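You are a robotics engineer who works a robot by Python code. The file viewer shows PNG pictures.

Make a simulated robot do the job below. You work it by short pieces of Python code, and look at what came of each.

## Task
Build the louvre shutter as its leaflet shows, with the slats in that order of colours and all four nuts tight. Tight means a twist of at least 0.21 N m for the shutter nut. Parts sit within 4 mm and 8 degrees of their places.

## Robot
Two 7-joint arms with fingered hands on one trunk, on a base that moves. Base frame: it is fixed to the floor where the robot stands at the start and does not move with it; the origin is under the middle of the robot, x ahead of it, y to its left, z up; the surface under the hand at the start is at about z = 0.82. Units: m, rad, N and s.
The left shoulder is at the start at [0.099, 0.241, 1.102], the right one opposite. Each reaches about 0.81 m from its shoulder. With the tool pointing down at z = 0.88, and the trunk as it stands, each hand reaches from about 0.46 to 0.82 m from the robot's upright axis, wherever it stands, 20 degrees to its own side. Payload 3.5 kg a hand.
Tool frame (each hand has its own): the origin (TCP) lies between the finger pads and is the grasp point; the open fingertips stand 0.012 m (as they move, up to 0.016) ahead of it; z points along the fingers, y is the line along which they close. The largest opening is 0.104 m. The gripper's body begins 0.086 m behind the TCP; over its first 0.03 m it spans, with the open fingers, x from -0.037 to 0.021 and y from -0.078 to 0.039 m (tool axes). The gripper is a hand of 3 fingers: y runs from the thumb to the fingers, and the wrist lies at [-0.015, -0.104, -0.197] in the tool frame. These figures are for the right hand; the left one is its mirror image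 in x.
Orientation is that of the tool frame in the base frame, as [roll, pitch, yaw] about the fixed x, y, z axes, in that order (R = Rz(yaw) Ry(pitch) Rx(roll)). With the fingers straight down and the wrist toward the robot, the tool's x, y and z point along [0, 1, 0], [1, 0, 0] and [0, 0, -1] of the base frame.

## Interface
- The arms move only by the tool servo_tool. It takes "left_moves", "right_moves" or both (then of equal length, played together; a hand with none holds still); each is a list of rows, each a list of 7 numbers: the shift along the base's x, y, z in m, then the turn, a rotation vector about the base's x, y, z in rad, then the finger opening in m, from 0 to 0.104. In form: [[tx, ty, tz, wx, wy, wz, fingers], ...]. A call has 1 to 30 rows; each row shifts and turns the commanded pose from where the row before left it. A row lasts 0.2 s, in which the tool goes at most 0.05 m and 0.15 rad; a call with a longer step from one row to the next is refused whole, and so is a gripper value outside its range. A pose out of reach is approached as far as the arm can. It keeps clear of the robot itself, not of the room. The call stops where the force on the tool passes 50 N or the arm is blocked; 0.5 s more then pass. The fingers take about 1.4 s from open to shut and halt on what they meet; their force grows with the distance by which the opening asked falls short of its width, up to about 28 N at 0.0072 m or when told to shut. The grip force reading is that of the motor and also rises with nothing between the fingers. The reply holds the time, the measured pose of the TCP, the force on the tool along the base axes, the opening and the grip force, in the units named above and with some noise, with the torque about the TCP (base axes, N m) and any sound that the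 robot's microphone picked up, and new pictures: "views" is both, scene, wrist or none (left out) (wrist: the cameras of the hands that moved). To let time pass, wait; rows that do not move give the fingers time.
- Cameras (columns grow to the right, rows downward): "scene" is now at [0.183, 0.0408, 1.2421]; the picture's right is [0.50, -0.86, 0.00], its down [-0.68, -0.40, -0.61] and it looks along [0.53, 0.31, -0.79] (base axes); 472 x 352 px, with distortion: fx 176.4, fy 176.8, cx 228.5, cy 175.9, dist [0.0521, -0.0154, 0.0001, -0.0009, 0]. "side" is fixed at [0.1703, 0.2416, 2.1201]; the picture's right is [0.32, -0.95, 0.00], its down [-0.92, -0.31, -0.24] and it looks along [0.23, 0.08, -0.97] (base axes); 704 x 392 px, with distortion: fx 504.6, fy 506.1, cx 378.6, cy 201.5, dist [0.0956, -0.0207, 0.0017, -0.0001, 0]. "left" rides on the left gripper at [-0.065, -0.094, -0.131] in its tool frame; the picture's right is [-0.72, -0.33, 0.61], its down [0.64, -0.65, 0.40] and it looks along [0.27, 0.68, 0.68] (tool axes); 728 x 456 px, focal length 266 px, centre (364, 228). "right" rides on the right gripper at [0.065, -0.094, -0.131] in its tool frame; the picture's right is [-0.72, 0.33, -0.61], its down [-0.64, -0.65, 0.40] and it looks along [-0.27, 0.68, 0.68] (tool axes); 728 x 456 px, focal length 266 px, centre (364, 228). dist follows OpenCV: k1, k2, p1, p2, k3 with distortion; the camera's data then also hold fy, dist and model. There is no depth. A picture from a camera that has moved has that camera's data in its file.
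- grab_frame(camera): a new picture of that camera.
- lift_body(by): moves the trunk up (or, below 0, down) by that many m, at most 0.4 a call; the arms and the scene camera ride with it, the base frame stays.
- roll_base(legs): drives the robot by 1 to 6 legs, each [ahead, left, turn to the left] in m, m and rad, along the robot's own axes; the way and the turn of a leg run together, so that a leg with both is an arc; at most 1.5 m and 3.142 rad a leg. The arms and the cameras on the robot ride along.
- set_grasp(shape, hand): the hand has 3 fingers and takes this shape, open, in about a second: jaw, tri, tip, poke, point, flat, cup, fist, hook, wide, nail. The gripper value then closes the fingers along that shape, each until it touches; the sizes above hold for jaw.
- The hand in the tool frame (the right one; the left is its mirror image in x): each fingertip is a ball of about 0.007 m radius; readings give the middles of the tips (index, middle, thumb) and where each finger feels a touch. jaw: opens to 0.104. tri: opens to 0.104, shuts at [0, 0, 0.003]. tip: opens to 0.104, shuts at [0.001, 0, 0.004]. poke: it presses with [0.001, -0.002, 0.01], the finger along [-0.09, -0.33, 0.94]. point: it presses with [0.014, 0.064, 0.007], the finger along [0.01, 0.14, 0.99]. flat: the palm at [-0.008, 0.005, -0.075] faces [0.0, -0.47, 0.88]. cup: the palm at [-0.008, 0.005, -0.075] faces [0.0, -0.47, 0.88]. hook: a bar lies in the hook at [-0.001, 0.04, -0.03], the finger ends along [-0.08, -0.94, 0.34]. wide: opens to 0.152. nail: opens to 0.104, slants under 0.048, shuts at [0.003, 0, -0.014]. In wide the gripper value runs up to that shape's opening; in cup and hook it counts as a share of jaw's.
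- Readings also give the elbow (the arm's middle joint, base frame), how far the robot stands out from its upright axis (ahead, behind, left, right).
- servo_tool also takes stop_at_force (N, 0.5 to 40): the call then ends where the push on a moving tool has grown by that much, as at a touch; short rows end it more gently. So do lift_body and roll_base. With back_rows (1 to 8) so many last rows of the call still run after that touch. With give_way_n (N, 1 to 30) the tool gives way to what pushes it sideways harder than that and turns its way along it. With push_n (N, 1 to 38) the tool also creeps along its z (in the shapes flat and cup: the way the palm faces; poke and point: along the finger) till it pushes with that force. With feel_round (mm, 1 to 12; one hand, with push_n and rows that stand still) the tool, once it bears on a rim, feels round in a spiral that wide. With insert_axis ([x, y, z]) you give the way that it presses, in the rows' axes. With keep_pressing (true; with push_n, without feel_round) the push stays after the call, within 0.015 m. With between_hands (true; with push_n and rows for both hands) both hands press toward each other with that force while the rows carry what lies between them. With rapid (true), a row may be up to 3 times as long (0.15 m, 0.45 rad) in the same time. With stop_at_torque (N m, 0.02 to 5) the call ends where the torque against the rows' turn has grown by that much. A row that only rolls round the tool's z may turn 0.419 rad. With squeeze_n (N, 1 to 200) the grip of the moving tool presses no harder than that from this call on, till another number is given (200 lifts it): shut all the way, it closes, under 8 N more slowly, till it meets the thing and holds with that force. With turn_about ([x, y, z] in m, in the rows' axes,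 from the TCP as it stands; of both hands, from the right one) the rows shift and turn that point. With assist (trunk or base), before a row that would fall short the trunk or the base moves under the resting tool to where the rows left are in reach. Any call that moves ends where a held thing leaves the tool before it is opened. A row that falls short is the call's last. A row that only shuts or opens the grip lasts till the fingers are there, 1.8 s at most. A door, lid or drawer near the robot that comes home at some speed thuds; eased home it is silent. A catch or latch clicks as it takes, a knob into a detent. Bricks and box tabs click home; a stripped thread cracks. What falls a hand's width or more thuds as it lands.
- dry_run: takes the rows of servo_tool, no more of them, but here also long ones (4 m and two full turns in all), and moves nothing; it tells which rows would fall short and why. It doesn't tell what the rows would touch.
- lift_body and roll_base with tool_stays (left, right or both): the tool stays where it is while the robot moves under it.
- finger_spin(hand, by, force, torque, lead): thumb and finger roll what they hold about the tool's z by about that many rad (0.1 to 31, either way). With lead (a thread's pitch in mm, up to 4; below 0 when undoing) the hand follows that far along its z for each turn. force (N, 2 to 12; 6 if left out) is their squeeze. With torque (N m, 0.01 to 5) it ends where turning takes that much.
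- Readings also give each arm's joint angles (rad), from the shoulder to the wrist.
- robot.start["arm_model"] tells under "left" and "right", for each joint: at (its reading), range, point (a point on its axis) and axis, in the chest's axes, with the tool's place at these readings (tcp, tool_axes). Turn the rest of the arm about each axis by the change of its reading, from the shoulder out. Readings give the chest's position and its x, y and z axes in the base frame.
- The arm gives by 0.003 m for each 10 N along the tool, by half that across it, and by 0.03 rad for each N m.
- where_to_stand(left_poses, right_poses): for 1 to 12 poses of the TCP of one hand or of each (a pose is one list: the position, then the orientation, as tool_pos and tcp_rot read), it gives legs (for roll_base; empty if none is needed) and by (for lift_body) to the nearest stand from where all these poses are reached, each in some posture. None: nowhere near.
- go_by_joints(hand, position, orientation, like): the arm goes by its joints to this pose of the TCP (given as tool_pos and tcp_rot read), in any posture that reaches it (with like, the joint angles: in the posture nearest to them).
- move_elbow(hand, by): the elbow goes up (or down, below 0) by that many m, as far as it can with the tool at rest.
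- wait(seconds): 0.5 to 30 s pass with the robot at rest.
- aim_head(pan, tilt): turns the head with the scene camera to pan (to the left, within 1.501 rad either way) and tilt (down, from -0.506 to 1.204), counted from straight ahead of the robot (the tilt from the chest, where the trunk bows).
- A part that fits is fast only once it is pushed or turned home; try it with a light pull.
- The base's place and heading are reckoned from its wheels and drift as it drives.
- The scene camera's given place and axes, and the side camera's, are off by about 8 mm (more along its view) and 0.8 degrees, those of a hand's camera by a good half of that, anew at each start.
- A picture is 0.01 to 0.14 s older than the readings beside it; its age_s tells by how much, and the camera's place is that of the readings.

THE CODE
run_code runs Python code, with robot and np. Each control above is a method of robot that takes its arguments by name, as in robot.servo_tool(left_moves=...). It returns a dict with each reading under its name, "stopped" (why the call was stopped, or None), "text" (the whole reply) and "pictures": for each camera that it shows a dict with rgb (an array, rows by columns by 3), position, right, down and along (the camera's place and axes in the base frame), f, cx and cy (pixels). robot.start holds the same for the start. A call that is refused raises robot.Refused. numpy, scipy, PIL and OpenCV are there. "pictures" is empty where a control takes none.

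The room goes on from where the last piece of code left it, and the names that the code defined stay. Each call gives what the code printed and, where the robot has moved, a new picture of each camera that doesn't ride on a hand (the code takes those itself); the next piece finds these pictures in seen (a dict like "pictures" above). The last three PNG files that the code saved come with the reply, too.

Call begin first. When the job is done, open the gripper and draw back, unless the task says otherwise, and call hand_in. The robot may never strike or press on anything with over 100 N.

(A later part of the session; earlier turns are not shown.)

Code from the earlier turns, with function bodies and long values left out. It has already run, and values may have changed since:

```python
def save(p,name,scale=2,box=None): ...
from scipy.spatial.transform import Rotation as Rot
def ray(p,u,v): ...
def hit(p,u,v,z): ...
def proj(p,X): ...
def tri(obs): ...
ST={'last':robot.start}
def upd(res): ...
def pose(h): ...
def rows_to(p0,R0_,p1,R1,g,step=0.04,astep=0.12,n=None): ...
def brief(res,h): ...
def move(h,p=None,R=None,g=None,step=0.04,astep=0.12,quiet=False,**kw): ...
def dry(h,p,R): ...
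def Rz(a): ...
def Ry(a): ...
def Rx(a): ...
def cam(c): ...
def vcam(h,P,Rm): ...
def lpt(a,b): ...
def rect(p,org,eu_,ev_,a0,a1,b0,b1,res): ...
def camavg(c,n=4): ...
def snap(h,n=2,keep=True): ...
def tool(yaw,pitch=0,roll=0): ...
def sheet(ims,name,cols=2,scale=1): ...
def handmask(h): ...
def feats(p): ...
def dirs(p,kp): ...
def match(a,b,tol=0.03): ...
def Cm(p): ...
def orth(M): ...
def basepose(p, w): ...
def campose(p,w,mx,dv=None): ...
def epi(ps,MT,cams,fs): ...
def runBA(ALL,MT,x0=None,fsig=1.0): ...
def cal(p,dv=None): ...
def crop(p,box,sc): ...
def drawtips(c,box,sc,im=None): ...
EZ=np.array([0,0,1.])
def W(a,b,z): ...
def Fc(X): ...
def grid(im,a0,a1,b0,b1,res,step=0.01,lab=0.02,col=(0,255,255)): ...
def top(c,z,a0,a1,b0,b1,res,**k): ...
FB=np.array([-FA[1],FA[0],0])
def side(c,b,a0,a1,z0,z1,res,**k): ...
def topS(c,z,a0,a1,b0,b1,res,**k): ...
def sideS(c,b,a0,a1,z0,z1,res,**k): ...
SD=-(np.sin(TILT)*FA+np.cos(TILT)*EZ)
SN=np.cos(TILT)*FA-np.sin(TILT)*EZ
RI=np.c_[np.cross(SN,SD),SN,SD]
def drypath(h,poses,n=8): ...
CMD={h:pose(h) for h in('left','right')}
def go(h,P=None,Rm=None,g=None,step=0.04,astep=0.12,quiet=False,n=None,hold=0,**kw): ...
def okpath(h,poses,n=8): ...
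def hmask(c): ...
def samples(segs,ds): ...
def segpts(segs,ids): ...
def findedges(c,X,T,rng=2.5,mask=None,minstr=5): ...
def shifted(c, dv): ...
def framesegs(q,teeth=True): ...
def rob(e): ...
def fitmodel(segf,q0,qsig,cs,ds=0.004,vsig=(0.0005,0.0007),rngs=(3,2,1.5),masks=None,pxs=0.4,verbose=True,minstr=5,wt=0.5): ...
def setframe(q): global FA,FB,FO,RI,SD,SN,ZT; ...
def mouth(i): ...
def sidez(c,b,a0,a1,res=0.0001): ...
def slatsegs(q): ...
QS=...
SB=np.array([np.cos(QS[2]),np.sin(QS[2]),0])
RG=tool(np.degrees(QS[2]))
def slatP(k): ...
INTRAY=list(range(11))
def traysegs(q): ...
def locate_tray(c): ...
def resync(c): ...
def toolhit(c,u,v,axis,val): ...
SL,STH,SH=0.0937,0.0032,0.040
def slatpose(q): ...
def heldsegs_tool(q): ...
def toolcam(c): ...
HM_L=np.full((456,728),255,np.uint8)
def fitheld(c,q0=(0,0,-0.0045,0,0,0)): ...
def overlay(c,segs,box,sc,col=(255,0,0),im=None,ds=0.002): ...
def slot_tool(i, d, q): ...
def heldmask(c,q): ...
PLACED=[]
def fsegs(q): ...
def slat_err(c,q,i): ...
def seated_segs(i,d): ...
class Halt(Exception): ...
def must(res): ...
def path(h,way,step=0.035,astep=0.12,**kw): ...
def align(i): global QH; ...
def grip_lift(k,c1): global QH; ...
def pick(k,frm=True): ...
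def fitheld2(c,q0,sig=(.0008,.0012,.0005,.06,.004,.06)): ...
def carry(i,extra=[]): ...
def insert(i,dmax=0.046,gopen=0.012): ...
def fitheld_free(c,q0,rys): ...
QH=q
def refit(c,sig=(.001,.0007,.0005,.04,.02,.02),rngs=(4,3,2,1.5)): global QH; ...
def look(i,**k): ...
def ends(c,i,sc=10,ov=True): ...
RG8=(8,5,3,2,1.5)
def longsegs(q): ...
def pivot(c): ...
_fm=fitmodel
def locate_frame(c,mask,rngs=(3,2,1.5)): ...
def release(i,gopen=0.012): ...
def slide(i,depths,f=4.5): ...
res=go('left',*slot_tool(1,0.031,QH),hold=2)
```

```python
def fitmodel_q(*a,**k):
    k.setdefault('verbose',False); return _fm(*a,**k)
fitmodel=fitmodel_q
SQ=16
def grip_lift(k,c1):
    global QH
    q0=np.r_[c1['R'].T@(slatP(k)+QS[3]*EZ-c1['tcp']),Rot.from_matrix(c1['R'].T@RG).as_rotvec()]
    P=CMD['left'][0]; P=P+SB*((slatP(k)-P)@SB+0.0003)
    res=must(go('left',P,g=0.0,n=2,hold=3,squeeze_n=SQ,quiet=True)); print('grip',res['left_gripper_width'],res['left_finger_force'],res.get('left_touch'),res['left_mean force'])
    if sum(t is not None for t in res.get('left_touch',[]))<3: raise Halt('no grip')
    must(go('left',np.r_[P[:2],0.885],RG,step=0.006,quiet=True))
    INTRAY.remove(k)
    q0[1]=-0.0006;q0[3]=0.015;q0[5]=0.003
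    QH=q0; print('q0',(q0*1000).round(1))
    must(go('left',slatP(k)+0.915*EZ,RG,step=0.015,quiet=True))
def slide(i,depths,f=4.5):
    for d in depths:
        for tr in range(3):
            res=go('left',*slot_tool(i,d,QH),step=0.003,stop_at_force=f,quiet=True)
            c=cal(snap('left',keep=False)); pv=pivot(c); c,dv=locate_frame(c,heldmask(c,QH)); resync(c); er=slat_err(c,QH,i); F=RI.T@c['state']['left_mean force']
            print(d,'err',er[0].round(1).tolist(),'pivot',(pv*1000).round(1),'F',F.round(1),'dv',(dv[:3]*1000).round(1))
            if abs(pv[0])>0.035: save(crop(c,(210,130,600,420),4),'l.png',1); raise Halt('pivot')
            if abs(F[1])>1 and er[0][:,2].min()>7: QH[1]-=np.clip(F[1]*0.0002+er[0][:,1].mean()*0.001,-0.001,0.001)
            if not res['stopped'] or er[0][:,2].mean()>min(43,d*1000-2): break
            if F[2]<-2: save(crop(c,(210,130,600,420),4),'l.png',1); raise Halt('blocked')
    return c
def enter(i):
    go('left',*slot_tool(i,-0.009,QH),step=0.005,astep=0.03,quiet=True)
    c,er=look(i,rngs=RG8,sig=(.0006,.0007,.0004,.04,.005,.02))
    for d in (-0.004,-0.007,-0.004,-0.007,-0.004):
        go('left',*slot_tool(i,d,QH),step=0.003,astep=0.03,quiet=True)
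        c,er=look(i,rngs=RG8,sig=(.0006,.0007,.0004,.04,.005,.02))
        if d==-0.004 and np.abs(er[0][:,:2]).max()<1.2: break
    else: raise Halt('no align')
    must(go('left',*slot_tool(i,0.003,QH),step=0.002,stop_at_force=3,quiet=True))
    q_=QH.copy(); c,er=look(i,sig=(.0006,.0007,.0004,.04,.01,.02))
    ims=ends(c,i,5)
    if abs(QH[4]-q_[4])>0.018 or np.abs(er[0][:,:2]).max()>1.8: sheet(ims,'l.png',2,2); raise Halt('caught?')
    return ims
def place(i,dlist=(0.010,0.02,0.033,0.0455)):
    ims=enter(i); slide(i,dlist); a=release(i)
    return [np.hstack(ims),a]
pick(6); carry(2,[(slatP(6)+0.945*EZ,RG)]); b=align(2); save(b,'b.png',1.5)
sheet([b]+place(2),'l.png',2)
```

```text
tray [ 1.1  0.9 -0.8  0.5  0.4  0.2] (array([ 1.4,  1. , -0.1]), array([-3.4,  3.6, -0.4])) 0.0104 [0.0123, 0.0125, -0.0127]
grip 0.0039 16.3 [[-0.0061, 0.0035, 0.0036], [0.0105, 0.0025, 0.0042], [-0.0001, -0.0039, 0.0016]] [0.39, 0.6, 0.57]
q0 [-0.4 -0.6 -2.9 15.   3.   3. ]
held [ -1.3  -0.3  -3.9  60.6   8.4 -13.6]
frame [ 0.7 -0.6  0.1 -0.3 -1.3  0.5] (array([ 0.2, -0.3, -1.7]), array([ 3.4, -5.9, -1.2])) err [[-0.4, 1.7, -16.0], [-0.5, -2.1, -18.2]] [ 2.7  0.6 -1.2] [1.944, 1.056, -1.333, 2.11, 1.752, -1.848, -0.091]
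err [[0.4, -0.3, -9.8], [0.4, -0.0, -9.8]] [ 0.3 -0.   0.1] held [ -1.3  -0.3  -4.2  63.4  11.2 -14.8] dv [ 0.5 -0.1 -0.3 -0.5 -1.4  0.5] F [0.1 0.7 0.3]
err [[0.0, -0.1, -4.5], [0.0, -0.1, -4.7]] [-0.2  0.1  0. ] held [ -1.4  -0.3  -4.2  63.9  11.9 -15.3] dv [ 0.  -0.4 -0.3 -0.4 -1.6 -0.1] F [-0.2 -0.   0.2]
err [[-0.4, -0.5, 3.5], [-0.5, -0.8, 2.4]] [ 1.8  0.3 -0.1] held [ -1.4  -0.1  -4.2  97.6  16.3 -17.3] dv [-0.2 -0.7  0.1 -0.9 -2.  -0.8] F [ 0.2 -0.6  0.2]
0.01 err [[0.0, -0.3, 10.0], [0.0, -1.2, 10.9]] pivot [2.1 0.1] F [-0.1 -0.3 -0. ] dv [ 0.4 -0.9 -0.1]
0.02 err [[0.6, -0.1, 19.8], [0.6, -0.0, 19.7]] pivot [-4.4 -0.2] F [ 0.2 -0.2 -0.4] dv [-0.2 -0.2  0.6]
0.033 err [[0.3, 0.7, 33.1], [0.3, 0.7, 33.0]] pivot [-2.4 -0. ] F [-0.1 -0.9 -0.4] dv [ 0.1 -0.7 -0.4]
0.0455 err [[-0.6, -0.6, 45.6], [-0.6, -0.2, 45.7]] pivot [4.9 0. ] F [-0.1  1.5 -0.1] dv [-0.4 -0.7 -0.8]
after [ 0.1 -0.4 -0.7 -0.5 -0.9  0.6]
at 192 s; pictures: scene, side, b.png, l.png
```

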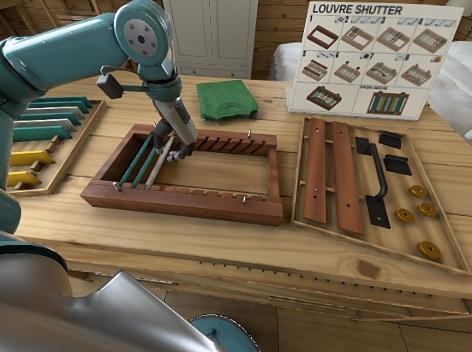

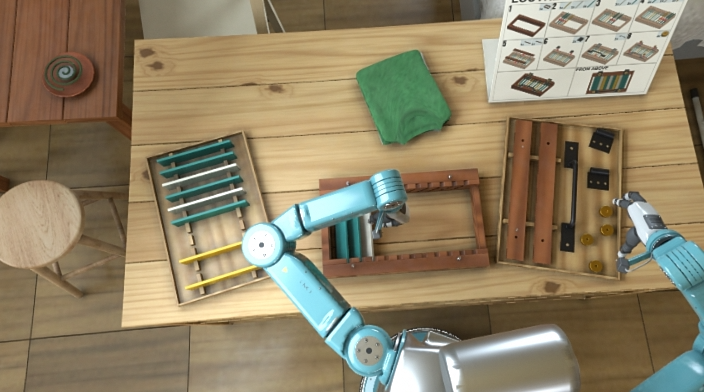

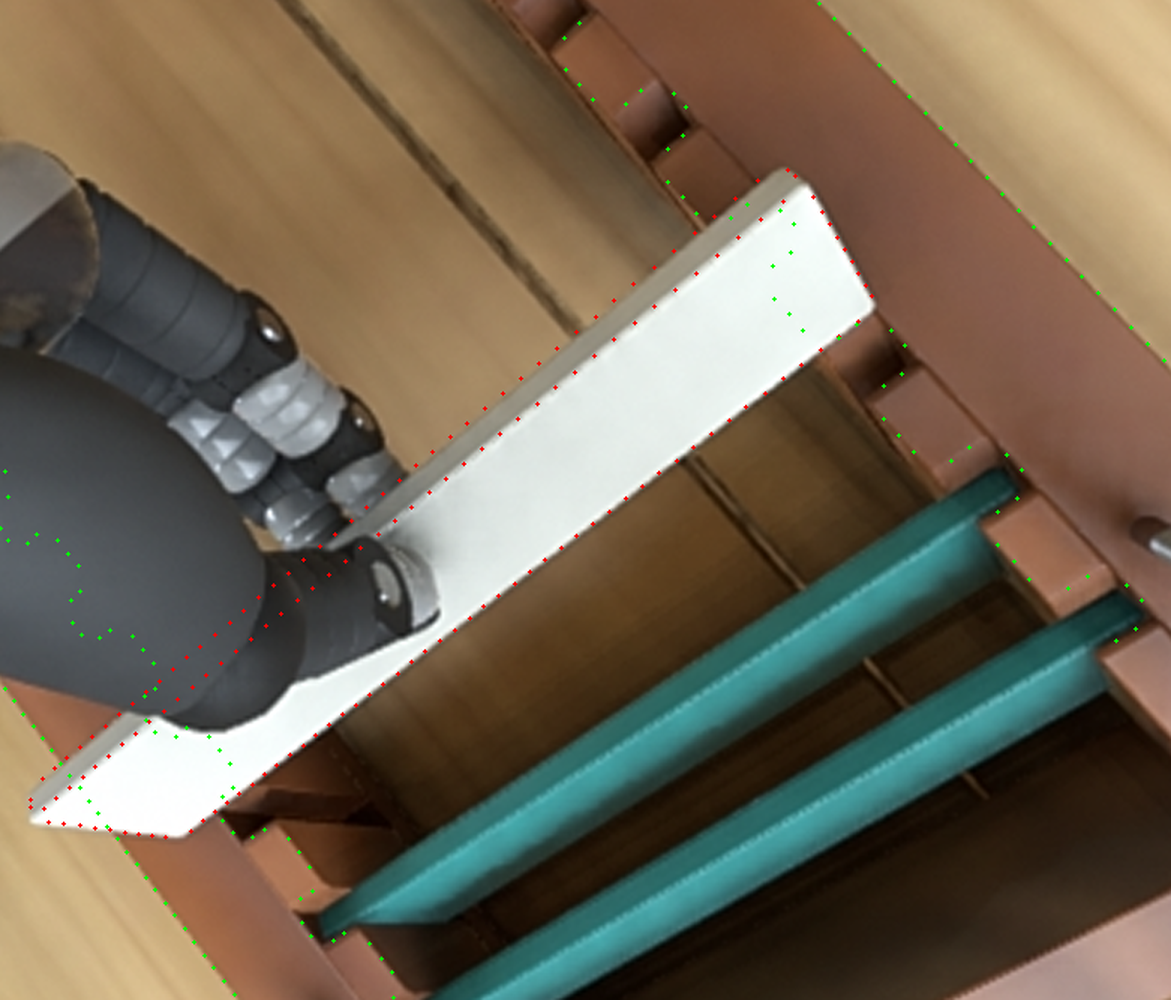

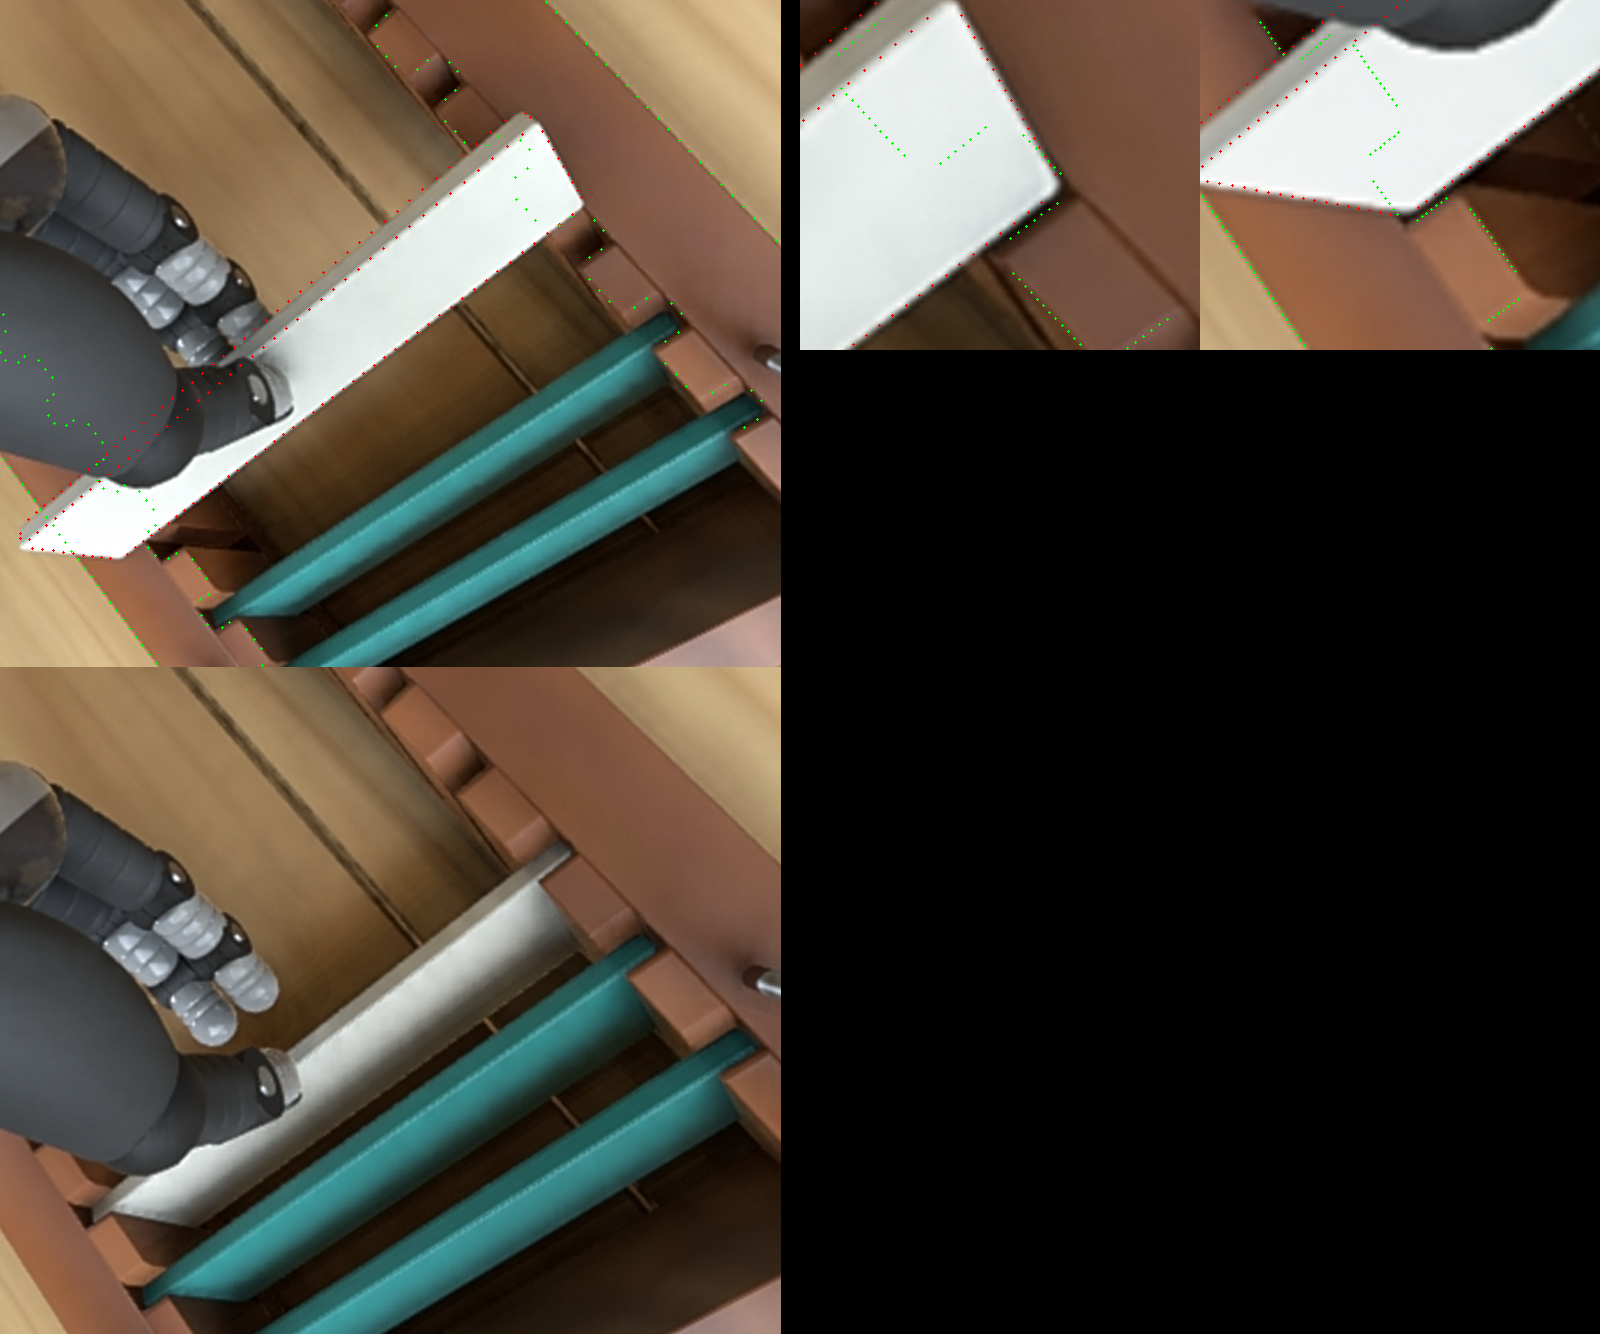

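```python
def slot_tool(i,d,q):
    o,Rh=slatpose(q); Rm=RI@Rh.T; top_=mouth(i)+(d-SH)*SD-(0.0003*SN if d<0.008 else 0)
    return top_-Rm@o,Rm
def doslat(k,i):
    print('== slat',k,'slot',i)
    pick(k); carry(i,[(slatP(k)+0.945*EZ,RG)]); b=align(i); save(b,'b.png',1.5)
    ims=place(i); import os; os.remove('b.png')
    return [b,ims[1]]
sheet(doslat(10,3),'l.png',2)
```

```text
== slat 10 slot 3
tray [-0.1  0.5  1.  -0.5  1.   0.1] (array([0.7, 0.8, 0.9]), array([ 2.2, -1.4,  1.9])) 0.0098 [0.0114, 0.0122, -0.0124]
grip 0.0034 16.0 [[-0.0054, 0.0033, 0.004], [0.0112, 0.0038, 0.0043], [-0.0004, -0.0028, 0.0022]] [0.77, 0.95, 0.03]
q0 [ 0.6 -0.6 -4.4 15.  -2.3  3. ]
held [-0.4 -0.2 -5.3 40.3  2.8 -7.4]
frame [-1.  -0.2 -0.9 -0.1 -0.5 -0.4] (array([-1.6,  0.4,  0.3]), array([ 0.2, -0.1, -3.6])) err [[-2.0, -1.2, -16.8], [-2.0, -2.7, -18.2]] [ 1.5  0.4 -0.5] [2.119, 0.97, -1.574, 2.072, 1.791, -1.719, -0.065]
err [[0.4, -5.1, -8.1], [0.2, 4.6, -8.4]] [0.5 0.1 2.9] held [-1.  -0.6 -5.1 43.1  4.  44.4] dv [-0.4 -0.6 -0.1 -0.1 -0.8  0.1] F [-0.3  0.1  0.2]
err [[-0.6, -0.2, -4.2], [-0.6, 0.5, -4.3]] [-0.4  0.   0.2] held [-1.  -0.7 -5.2 41.4  9.9 44.4] dv [ 0.4 -0.  -0.1 -0.  -1.4  0.2] F [-0.2  0.2 -0.1]
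err [[-0.1, 0.1, 2.4], [-0.1, -0.9, 2.2]] [ 0.5  0.  -0.3] held [-1.3 -0.6 -5.1 49.   4.5 40.1] dv [ 0.8 -0.2 -0.8 -0.  -0.8 -0.7] F [-0.1  0.   0.3]
0.01 err [[-0.0, -0.4, 10.0], [-0.0, -0.4, 11.1]] pivot [-11.2   0.7] F [-0.1  0.3  0. ] dv [ 0.5 -0.   0.6]
0.02 err [[-0.4, 0.3, 20.9], [-0.4, 0.3, 20.4]] pivot [-9.4  0.5] F [ 0.3 -0.3  0.3] dv [-0.   0.   0.6]
0.033 err [[0.5, -0.3, 31.8], [0.5, 0.1, 31.4]] pivot [-1.8 -0.1] F [-1.8  2.8 -0.3] dv [ 0.7 -0.2 -0.3]
0.0455 err [[0.2, 0.8, 45.9], [0.2, 0.3, 46.2]] pivot [13.6 -0.3] F [-0.5 -0.3 -0.3] dv [ 0.4 -0.2 -0.3]
after [-0.1  0.  -1.  -0.8 -0.7 -0.9]
at 227 s; pictures: scene, side, l.png
```

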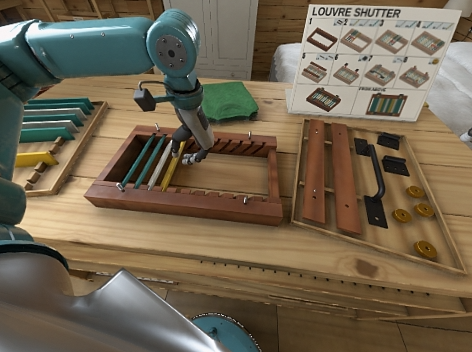

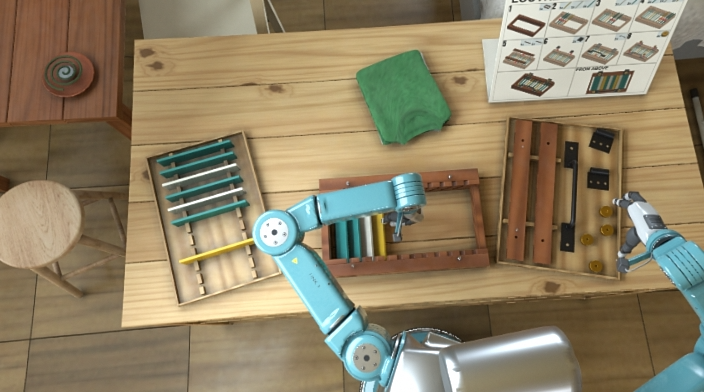

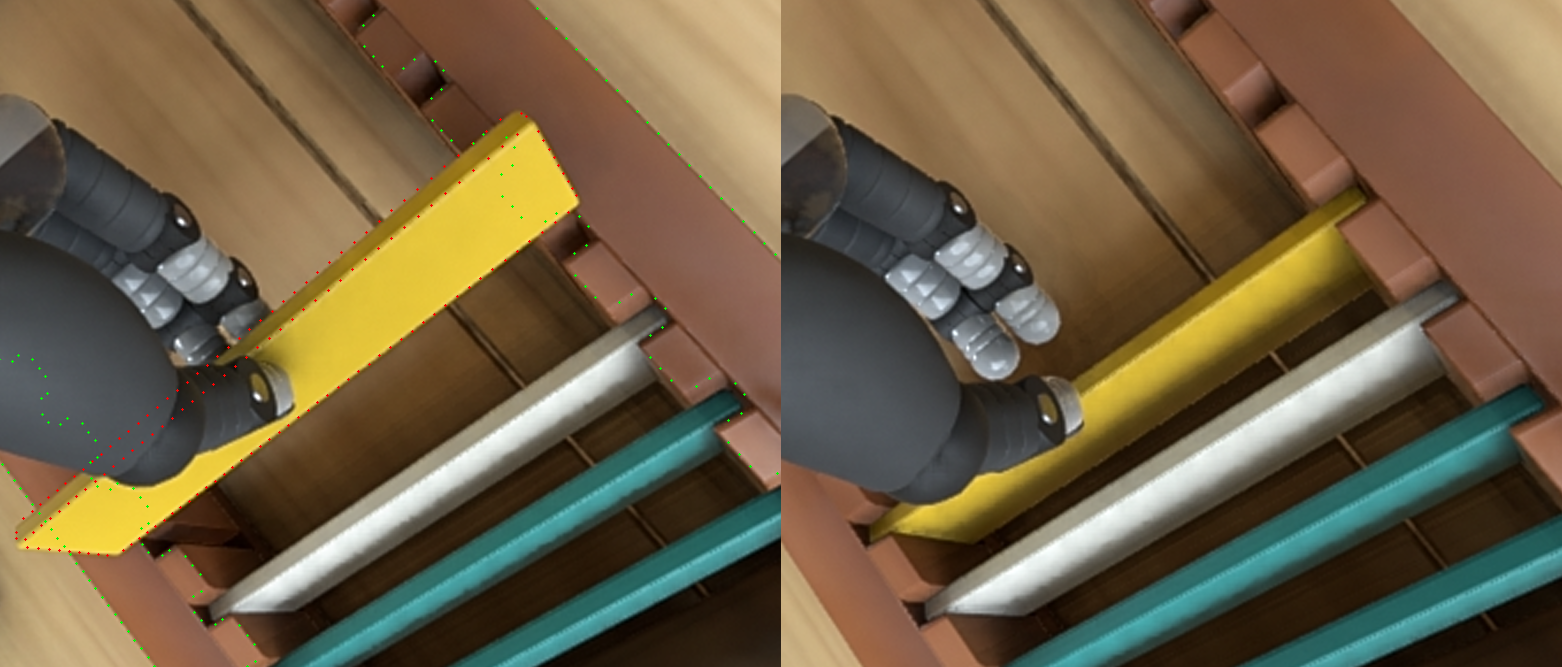

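```python
ims=doslat(5,4)
ims+=doslat(4,5)
sheet(ims,'l.png',2)
```

```text
== slat 5 slot 4
tray [-0.1  0.4 -0.1 -0.4  0.5  1.3] (array([0.8, 0.8, 1.4]), array([ 2.3, -0.6, -0.8])) 0.01 [0.012, 0.0118, -0.0124]
grip 0.003 16.4 [[-0.0052, 0.0037, 0.0034], [0.0119, 0.0045, 0.0037], [0.0, -0.0027, 0.0026]] [0.4, 0.75, 0.04]
q0 [-0.8 -0.6 -5.3 15.  -1.9  3. ]
held [ -1.2  -0.5  -5.8  58.1   3.  -10.4]
frame [ 0.1  1.1 -1.   0.2 -0.6  0.2] (array([-0.2, -1.1,  0.2]), array([1.9, 3.9, 3.9])) err [[-1.0, -0.1, -18.3], [-1.0, -2.8, -18.3]] [ 2.7  0.  -0.8] [2.107, 0.862, -1.527, 2.009, 1.801, -1.745, -0.003]
err [[-0.2, -0.5, -8.6], [-0.2, -0.8, -9.6]] [ 0.3  0.3 -0.1] held [ -1.3  -0.4  -5.8  60.4   6.5 -12.3] dv [ 0.3  0.1 -0.5  0.1 -0.7 -0.9] F [-0.   0.1 -0.1]
err [[-0.1, 0.2, -4.3], [-0.1, -0.3, -4.8]] [-0.4  0.2 -0.2] held [ -0.7  -0.5  -5.7  56.3  10.5 -18.6] dv [ 0.4 -0.2  0.   0.1 -1.1 -0.8] F [0.3 0.  0.5]
err [[3.6, -1.7, 8.1], [3.3, -0.8, -2.3]] [0.6 3.2 0.3] held [ -0.2  -0.9  -6.2  65.   62.2 -11.1] dv [-0.9 -0.1  0.2 -0.2 -1.  -1. ] F [ 0.   0.  -0.2]
Traceback (most recent call last):
  File "code48", line 2, in <module>
    ims=doslat(5,4)
  File "code47", line 8, in doslat
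    ims=place(i); import os; os.remove('b.png')
  File "code46", line 42, in place
    ims=enter(i); slide(i,dlist); a=release(i)
  File "code46", line 39, in enter
    if abs(QH[4]-q_[4])>0.018 or np.abs(er[0][:,:2]).max()>1.8: sheet(ims,'l.png',2,2); raise Halt('caught?')
                                                                                        ^^^^^^^^^^^^^^^^^^^^^
Halt: caught?
at 252 s; pictures: scene, side, b.png, l.png
```

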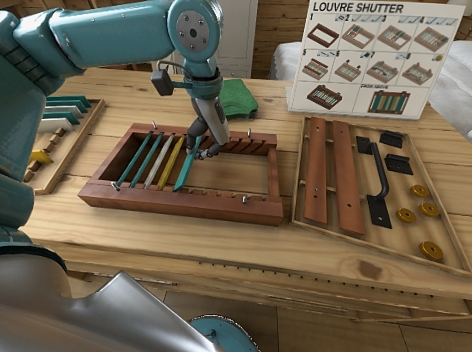

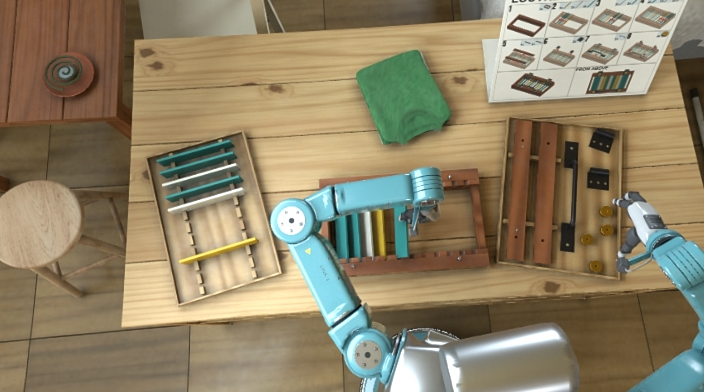

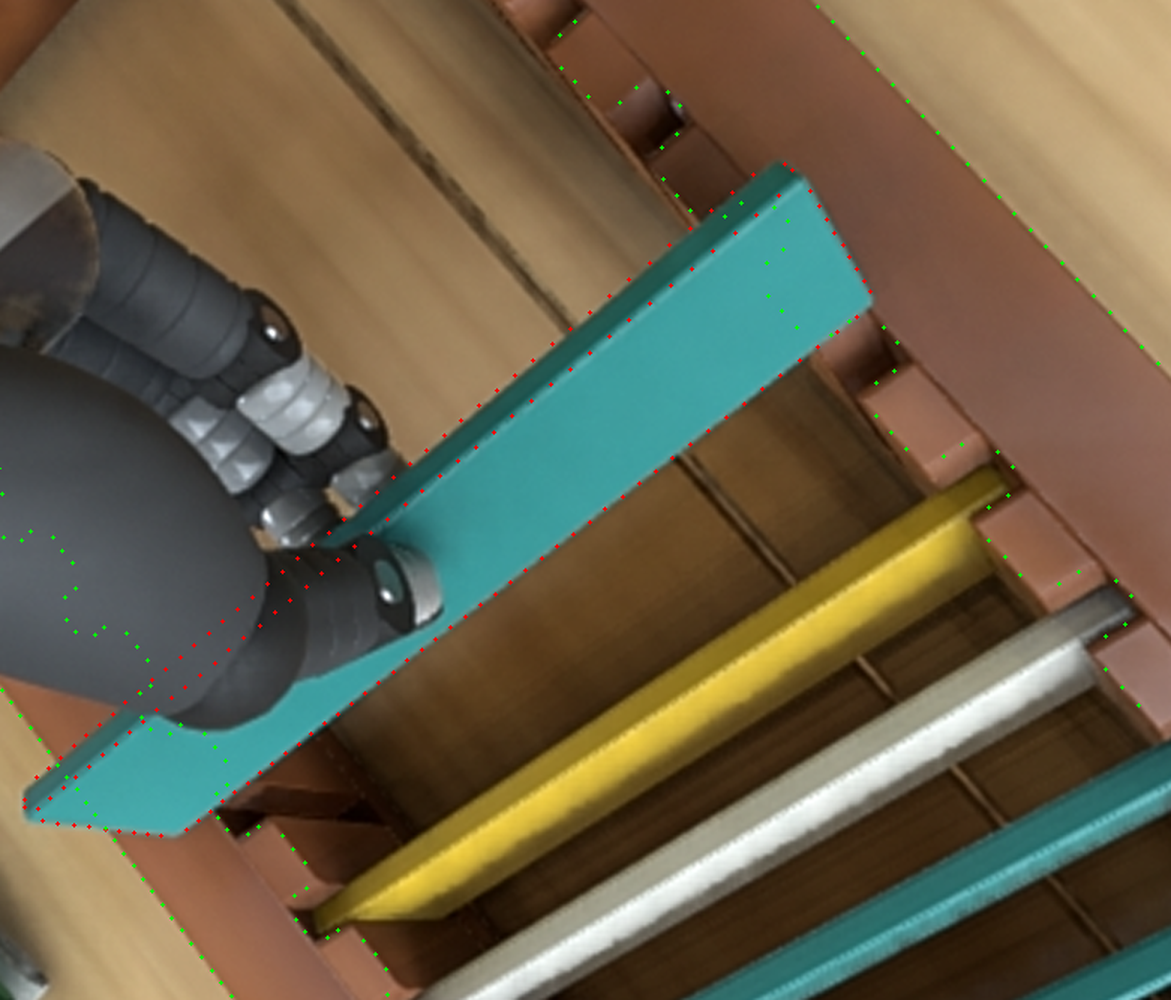

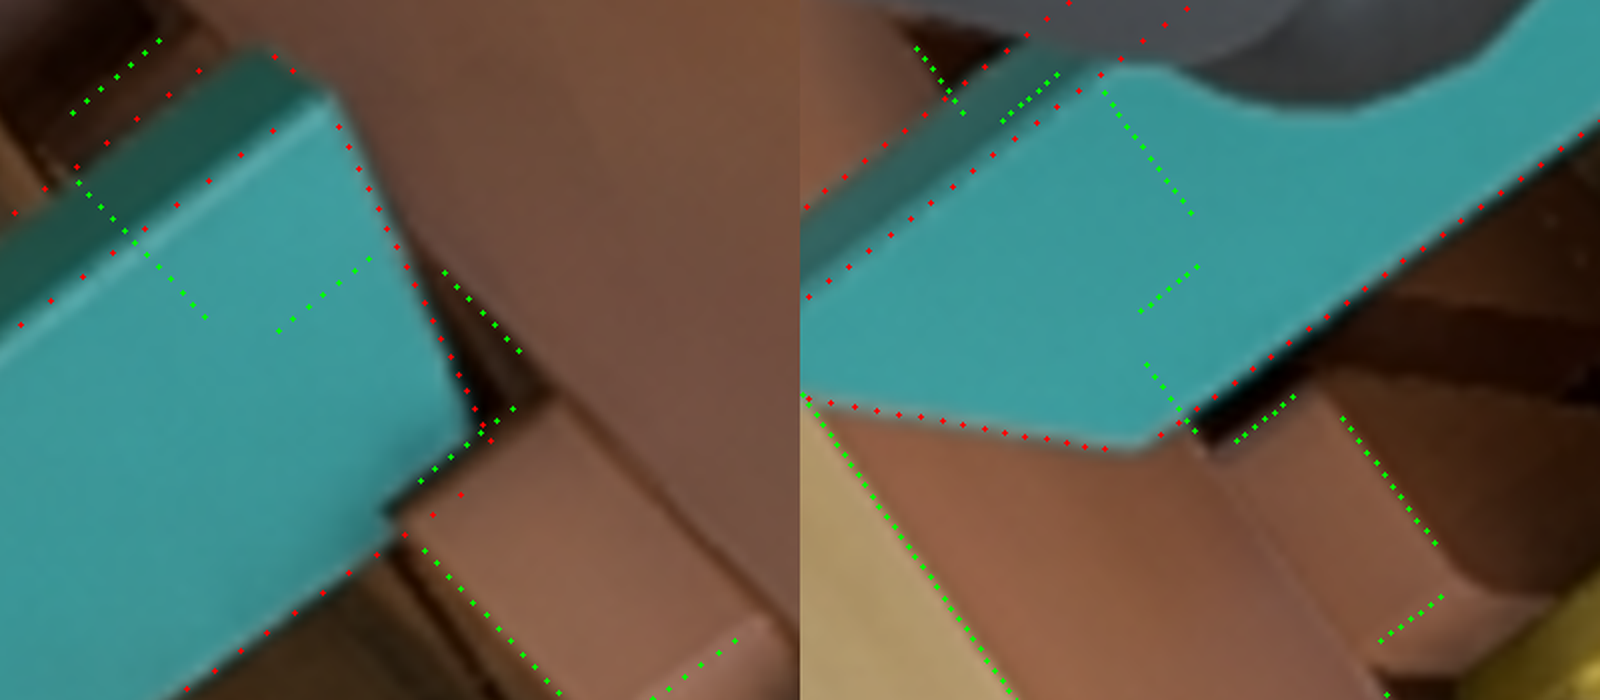

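```python
XB_=-0.0006
def slot_tool(i,d,q):
    o,Rh=slatpose(q); Rm=RI@Rh.T; top_=mouth(i)+(d-SH)*SD-(0.0003*SN if d<0.008 else 0)+XB_*FB
    return top_-Rm@o,Rm
def backout(i,dist=0.018):
    must(go('left',CMD['left'][0]-dist*SD,step=0.004,stop_at_force=3,quiet=True))
    look(i,rngs=RG8,sig=(.001,.0007,.0005,.04,.04,.04)); c,er=look(i,rngs=RG8,sig=(.001,.0007,.0005,.04,.04,.04))
    return c
def enter(i):
    go('left',*slot_tool(i,-0.010,QH),step=0.005,astep=0.03,quiet=True)
    c,er=look(i,rngs=RG8,sig=(.0006,.0007,.0004,.04,.005,.02))
    for d in (-0.0045,-0.008,-0.0045,-0.008,-0.0045):
        go('left',*slot_tool(i,d,QH),step=0.003,astep=0.03,quiet=True)
        c,er=look(i,rngs=RG8,sig=(.0006,.0007,.0004,.04,.005,.02))
        if d==-0.0045 and np.abs(er[0][:,1]+0.3).max()<1.1 and abs(er[0][:,0].mean()-XB_*1000)<0.6: break
    else: raise Halt('no align')
    must(go('left',*slot_tool(i,0.002,QH),step=0.002,stop_at_force=3,quiet=True))
    q_=QH.copy(); c,er=look(i,sig=(.0006,.0007,.0004,.04,.01,.02))
    ims=ends(c,i,5)
    if abs(QH[4]-q_[4])>0.018 or np.abs(er[0][:,:2]).max()>2: sheet(ims,'l.png',2,2); raise Halt('caught?')
    return ims
c=backout(4)
a=overlay(toolcam(c),heldsegs_tool(QH),(260,130,600,420),2.3,ds=0.004)
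ims=place(4); sheet([a]+ims,'l.png')
```

```text
err [[2.0, -0.8, -12.7], [2.0, -1.7, -15.6]] [-0.   0.9 -0.3] held [ -0.4  -0.6  -5.6  53.7  22.8 -21.3] dv [ 0.6 -0.2 -0.  -0.2 -1.  -0.8] F [-0.1  0.2  0.4]
err [[2.0, -0.4, -11.9], [1.9, -1.9, -15.5]] [ 0.1  1.1 -0.4] held [ -0.6  -0.3  -5.3  55.5  26.9 -23.8] dv [ 0.6 -0.1 -0.1  0.  -0.9 -0.5] F [-0.1  0.3  0.4]
err [[-0.5, -0.4, -9.4], [-0.5, 1.4, -9.9]] [0.4 0.1 0.6] held [ -0.3  -0.   -5.4  64.9  29.2 -10.7] dv [-0.5 -0.5 -0.7 -0.1 -0.4 -0.7] F [-0.1  0.3 -0. ]
err [[-0.8, -0.8, -5.8], [-0.8, -0.4, -5.6]] [ 0.  -0.1  0.1] held [ -0.4  -0.   -5.3  65.6  30.  -11.2] dv [-0.4 -0.9  0.2 -0.7 -0.9 -0.5] F [ 0.1 -0.1  0.4]
err [[-0.4, -0.0, 2.8], [-0.4, -0.4, 2.6]] [ 0.2  0.  -0.1] held [ -0.4   0.1  -5.3  68.2  32.2 -15.3] dv [-0.3 -0.5 -0.7 -0.3 -1.  -0.6] F [-0.1  0.1  0.4]
0.01 err [[-0.9, 0.8, 9.9], [-0.9, 0.5, 9.8]] pivot [ 7.8 -0.4] F [0.1 0.1 0.2] dv [ 0.1 -0.5 -0.1]
0.02 err [[0.3, 0.3, 20.2], [0.3, -0.2, 19.9]] pivot [ 2.8 -0.3] F [0.1 0.1 0.3] dv [ 0.3 -0.4 -0.6]
0.033 err [[-0.9, 0.3, 32.9], [-0.9, -0.1, 32.8]] pivot [ 5.2 -0.2] F [0.3 0.6 0.4] dv [-0.6 -0.7 -0.3]
0.0455 err [[-1.0, -0.4, 45.3], [-1.0, -0.0, 46.4]] pivot [-2.4 -0.8] F [0.4 1.6 0.1] dv [-0.4 -0.3 -0.7]
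after [-0.6 -0.1 -0.4 -0.8 -1.   0.3]
at 269 s; pictures: scene, side, l.png
```

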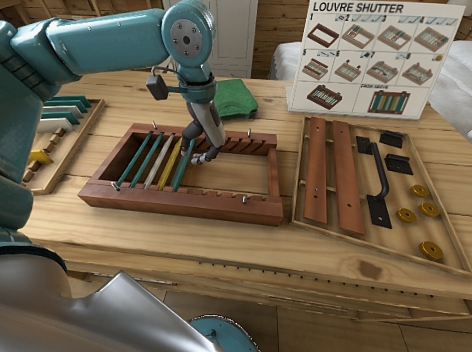

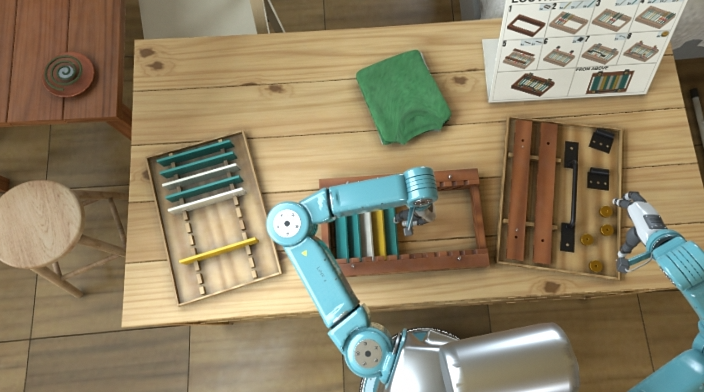

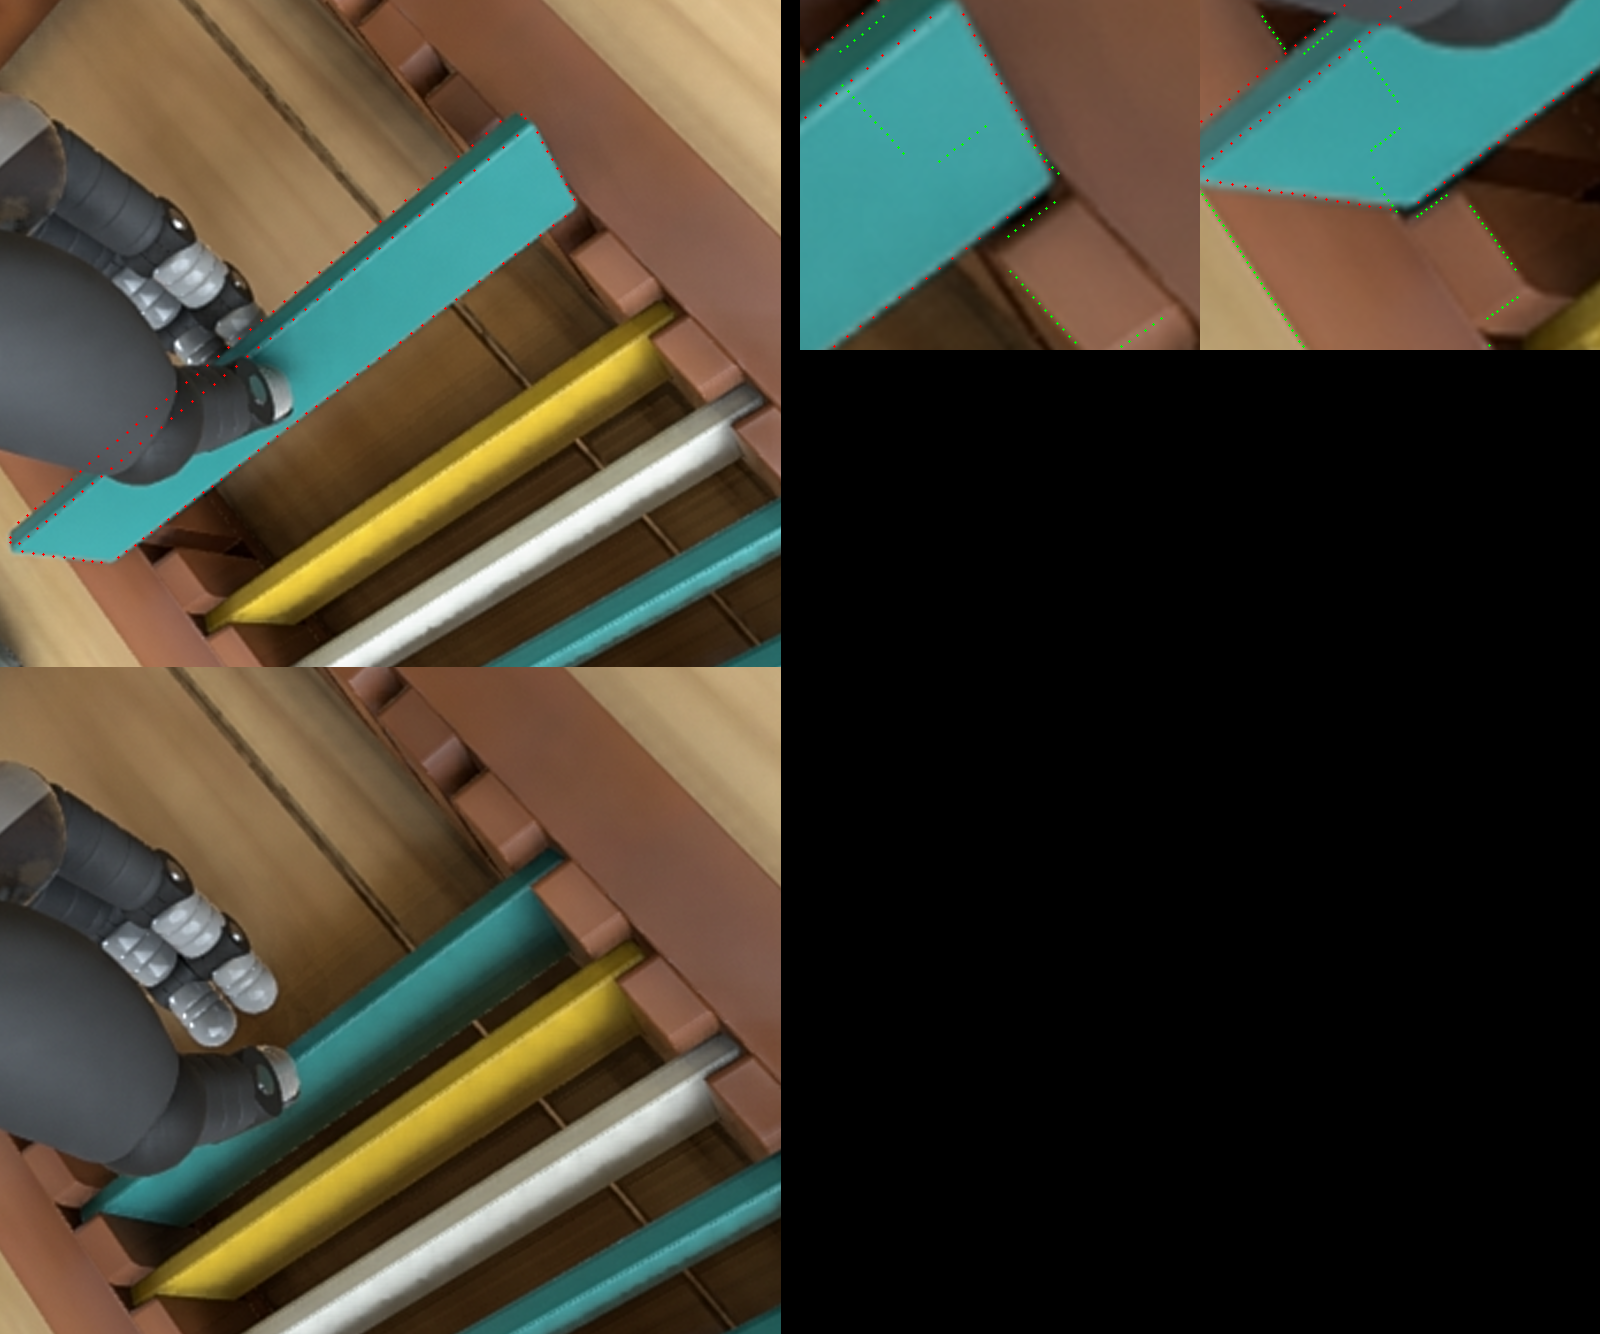

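```python
XB_=-0.0005
ims=doslat(4,5)
ims+=doslat(3,6)
sheet(ims,'l.png',2)
```

```text
== slat 4 slot 5
tray [ 0.8  1.  -0.1  0.1  0.1 -0.1] (array([ 1.2, -0.9,  0.6]), array([ 5.5,  1.5, -2.1])) 0.0093 [0.0125, 0.0123, -0.0128]
grip 0.0025 16.0 [[-0.0055, 0.0046, 0.0039], [0.0112, 0.0036, 0.0041], [0.0002, -0.0029, 0.0037]] [0.39, 0.74, 0.2]
q0 [-0.8 -0.6 -4.2 15.   0.8  3. ]
left t 284.9 pos [0.3727 0.5353 0.9543] err mm [-7.3 35.3 -0.7] mrad [  9. -12. 163.] F [0.2, -1.2, -0.3] w 0.0021 gf 16.1 | stop: stopped in row 12 (left hand): the held thing left the tool; the commanded pose is now the measured one 
Traceback (most recent call last):
  File "code47", line 7, in doslat
    pick(k); carry(i,[(slatP(k)+0.945*EZ,RG)]); b=align(i); save(b,'b.png',1.5)
             ~~~~~^^^^^^^^^^^^^^^^^^^^^^^^^^^^
  File "code37", line 4, in carry
    path('left',extra+[MID,(P1+0.028*EZ,R1)],step=0.03,astep=0.1)
    ~~~~^^^^^^^^^^^^^^^^^^^^^^^^^^^^^^^^^^^^^^^^^^^^^^^^^^^^^^^^^
  File "code33", line 15, in path
    for P,Rm in way: must(go(h,P,Rm,step=step,astep=astep,quiet=True,**kw))
                     ~~~~^^^^^^^^^^^^^^^^^^^^^^^^^^^^^^^^^^^^^^^^^^^^^^^^^^
  File "code33", line 10, in must
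    if res['stopped']: raise Halt(res['stopped'])
                       ^^^^^^^^^^^^^^^^^^^^^^^^^^
Halt: stopped in row 12 (left hand): the held thing left the tool; the commanded pose is now the measured one
at 285 s; pictures: scene, side
```

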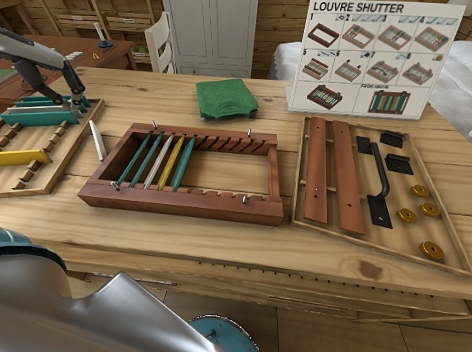

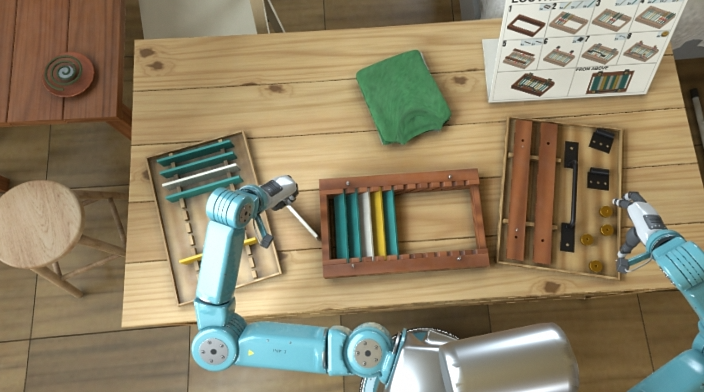

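```python
print(ST['last']['text'])
c=cal(snap('left',keep=False)); cD=c
save(c,'l.png',2)
save(crop(cam('side'),(230,150,360,270),8),'s.png',1)
save(crop(cam('scene'),(50,90,170,200),8),'c.png',1)
```

```text
t: 284.9
left_tool_pos: [0.3727, 0.5353, 0.9543]
left_tcp_rot: [-3.061, -0.013, 1.21]
left_force: [0.2, -1.2, -0.3]
left_moment: [0.01, -0.01, 0.02]
left_gripper_width: 0.0021
left_finger_force: 16.1
left_shape: jaw
left_fingertips: [[-0.0054, 0.0065, 0.003], [0.0109, 0.0037, 0.001], [0.0, -0.0019, 0.0008]]
left_joint angles: [2.011, 1.92, -1.216, 1.841, 1.873, -1.517, -0.382]
left_elbow: [0.0466, 0.5331, 1.0319]
right_tool_pos: [0.5494, -0.198, 0.9994]
right_tcp_rot: [3.137, 0.0, 1.829]
right_force: [0.3, -0.4, -0.9]
right_moment: [0.0, 0.01, 0.01]
right_gripper_width: 0.1035
right_finger_force: 0.0
right_shape: jaw
right_fingertips: [[0.0067, 0.0574, 0.0034], [-0.0111, 0.0593, 0.0033], [0.0002, -0.0589, 0.0026]]
right_joint angles: [1.749, 0.777, -0.794, 1.993, 1.244, -1.803, 0.752]
right_elbow: [0.3572, -0.4376, 1.0211]
left joints allow a turn about the tool's z of: [1.047, -1.571]
trunk travel left (down, up): [-0.13, 0.624]
robot x, y, heading: [-0.0025, 0.0002, -0.002]
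stands out: [0.628, 0.24, 0.621, 0.513]
chest position: [0.1097, -0.0, 1.0358]
chest axes: [[0.9533, 0.0, -0.302], [0.0, 1.0, 0.0001], [0.302, -0.0001, 0.9533]]
head pan, tilt: [0.525, 0.911]
stopped in row 12 (left hand): the held thing left the tool; the commanded pose is now the measured one
at 285 s; pictures: scene, side, l.png, s.png, c.png
```

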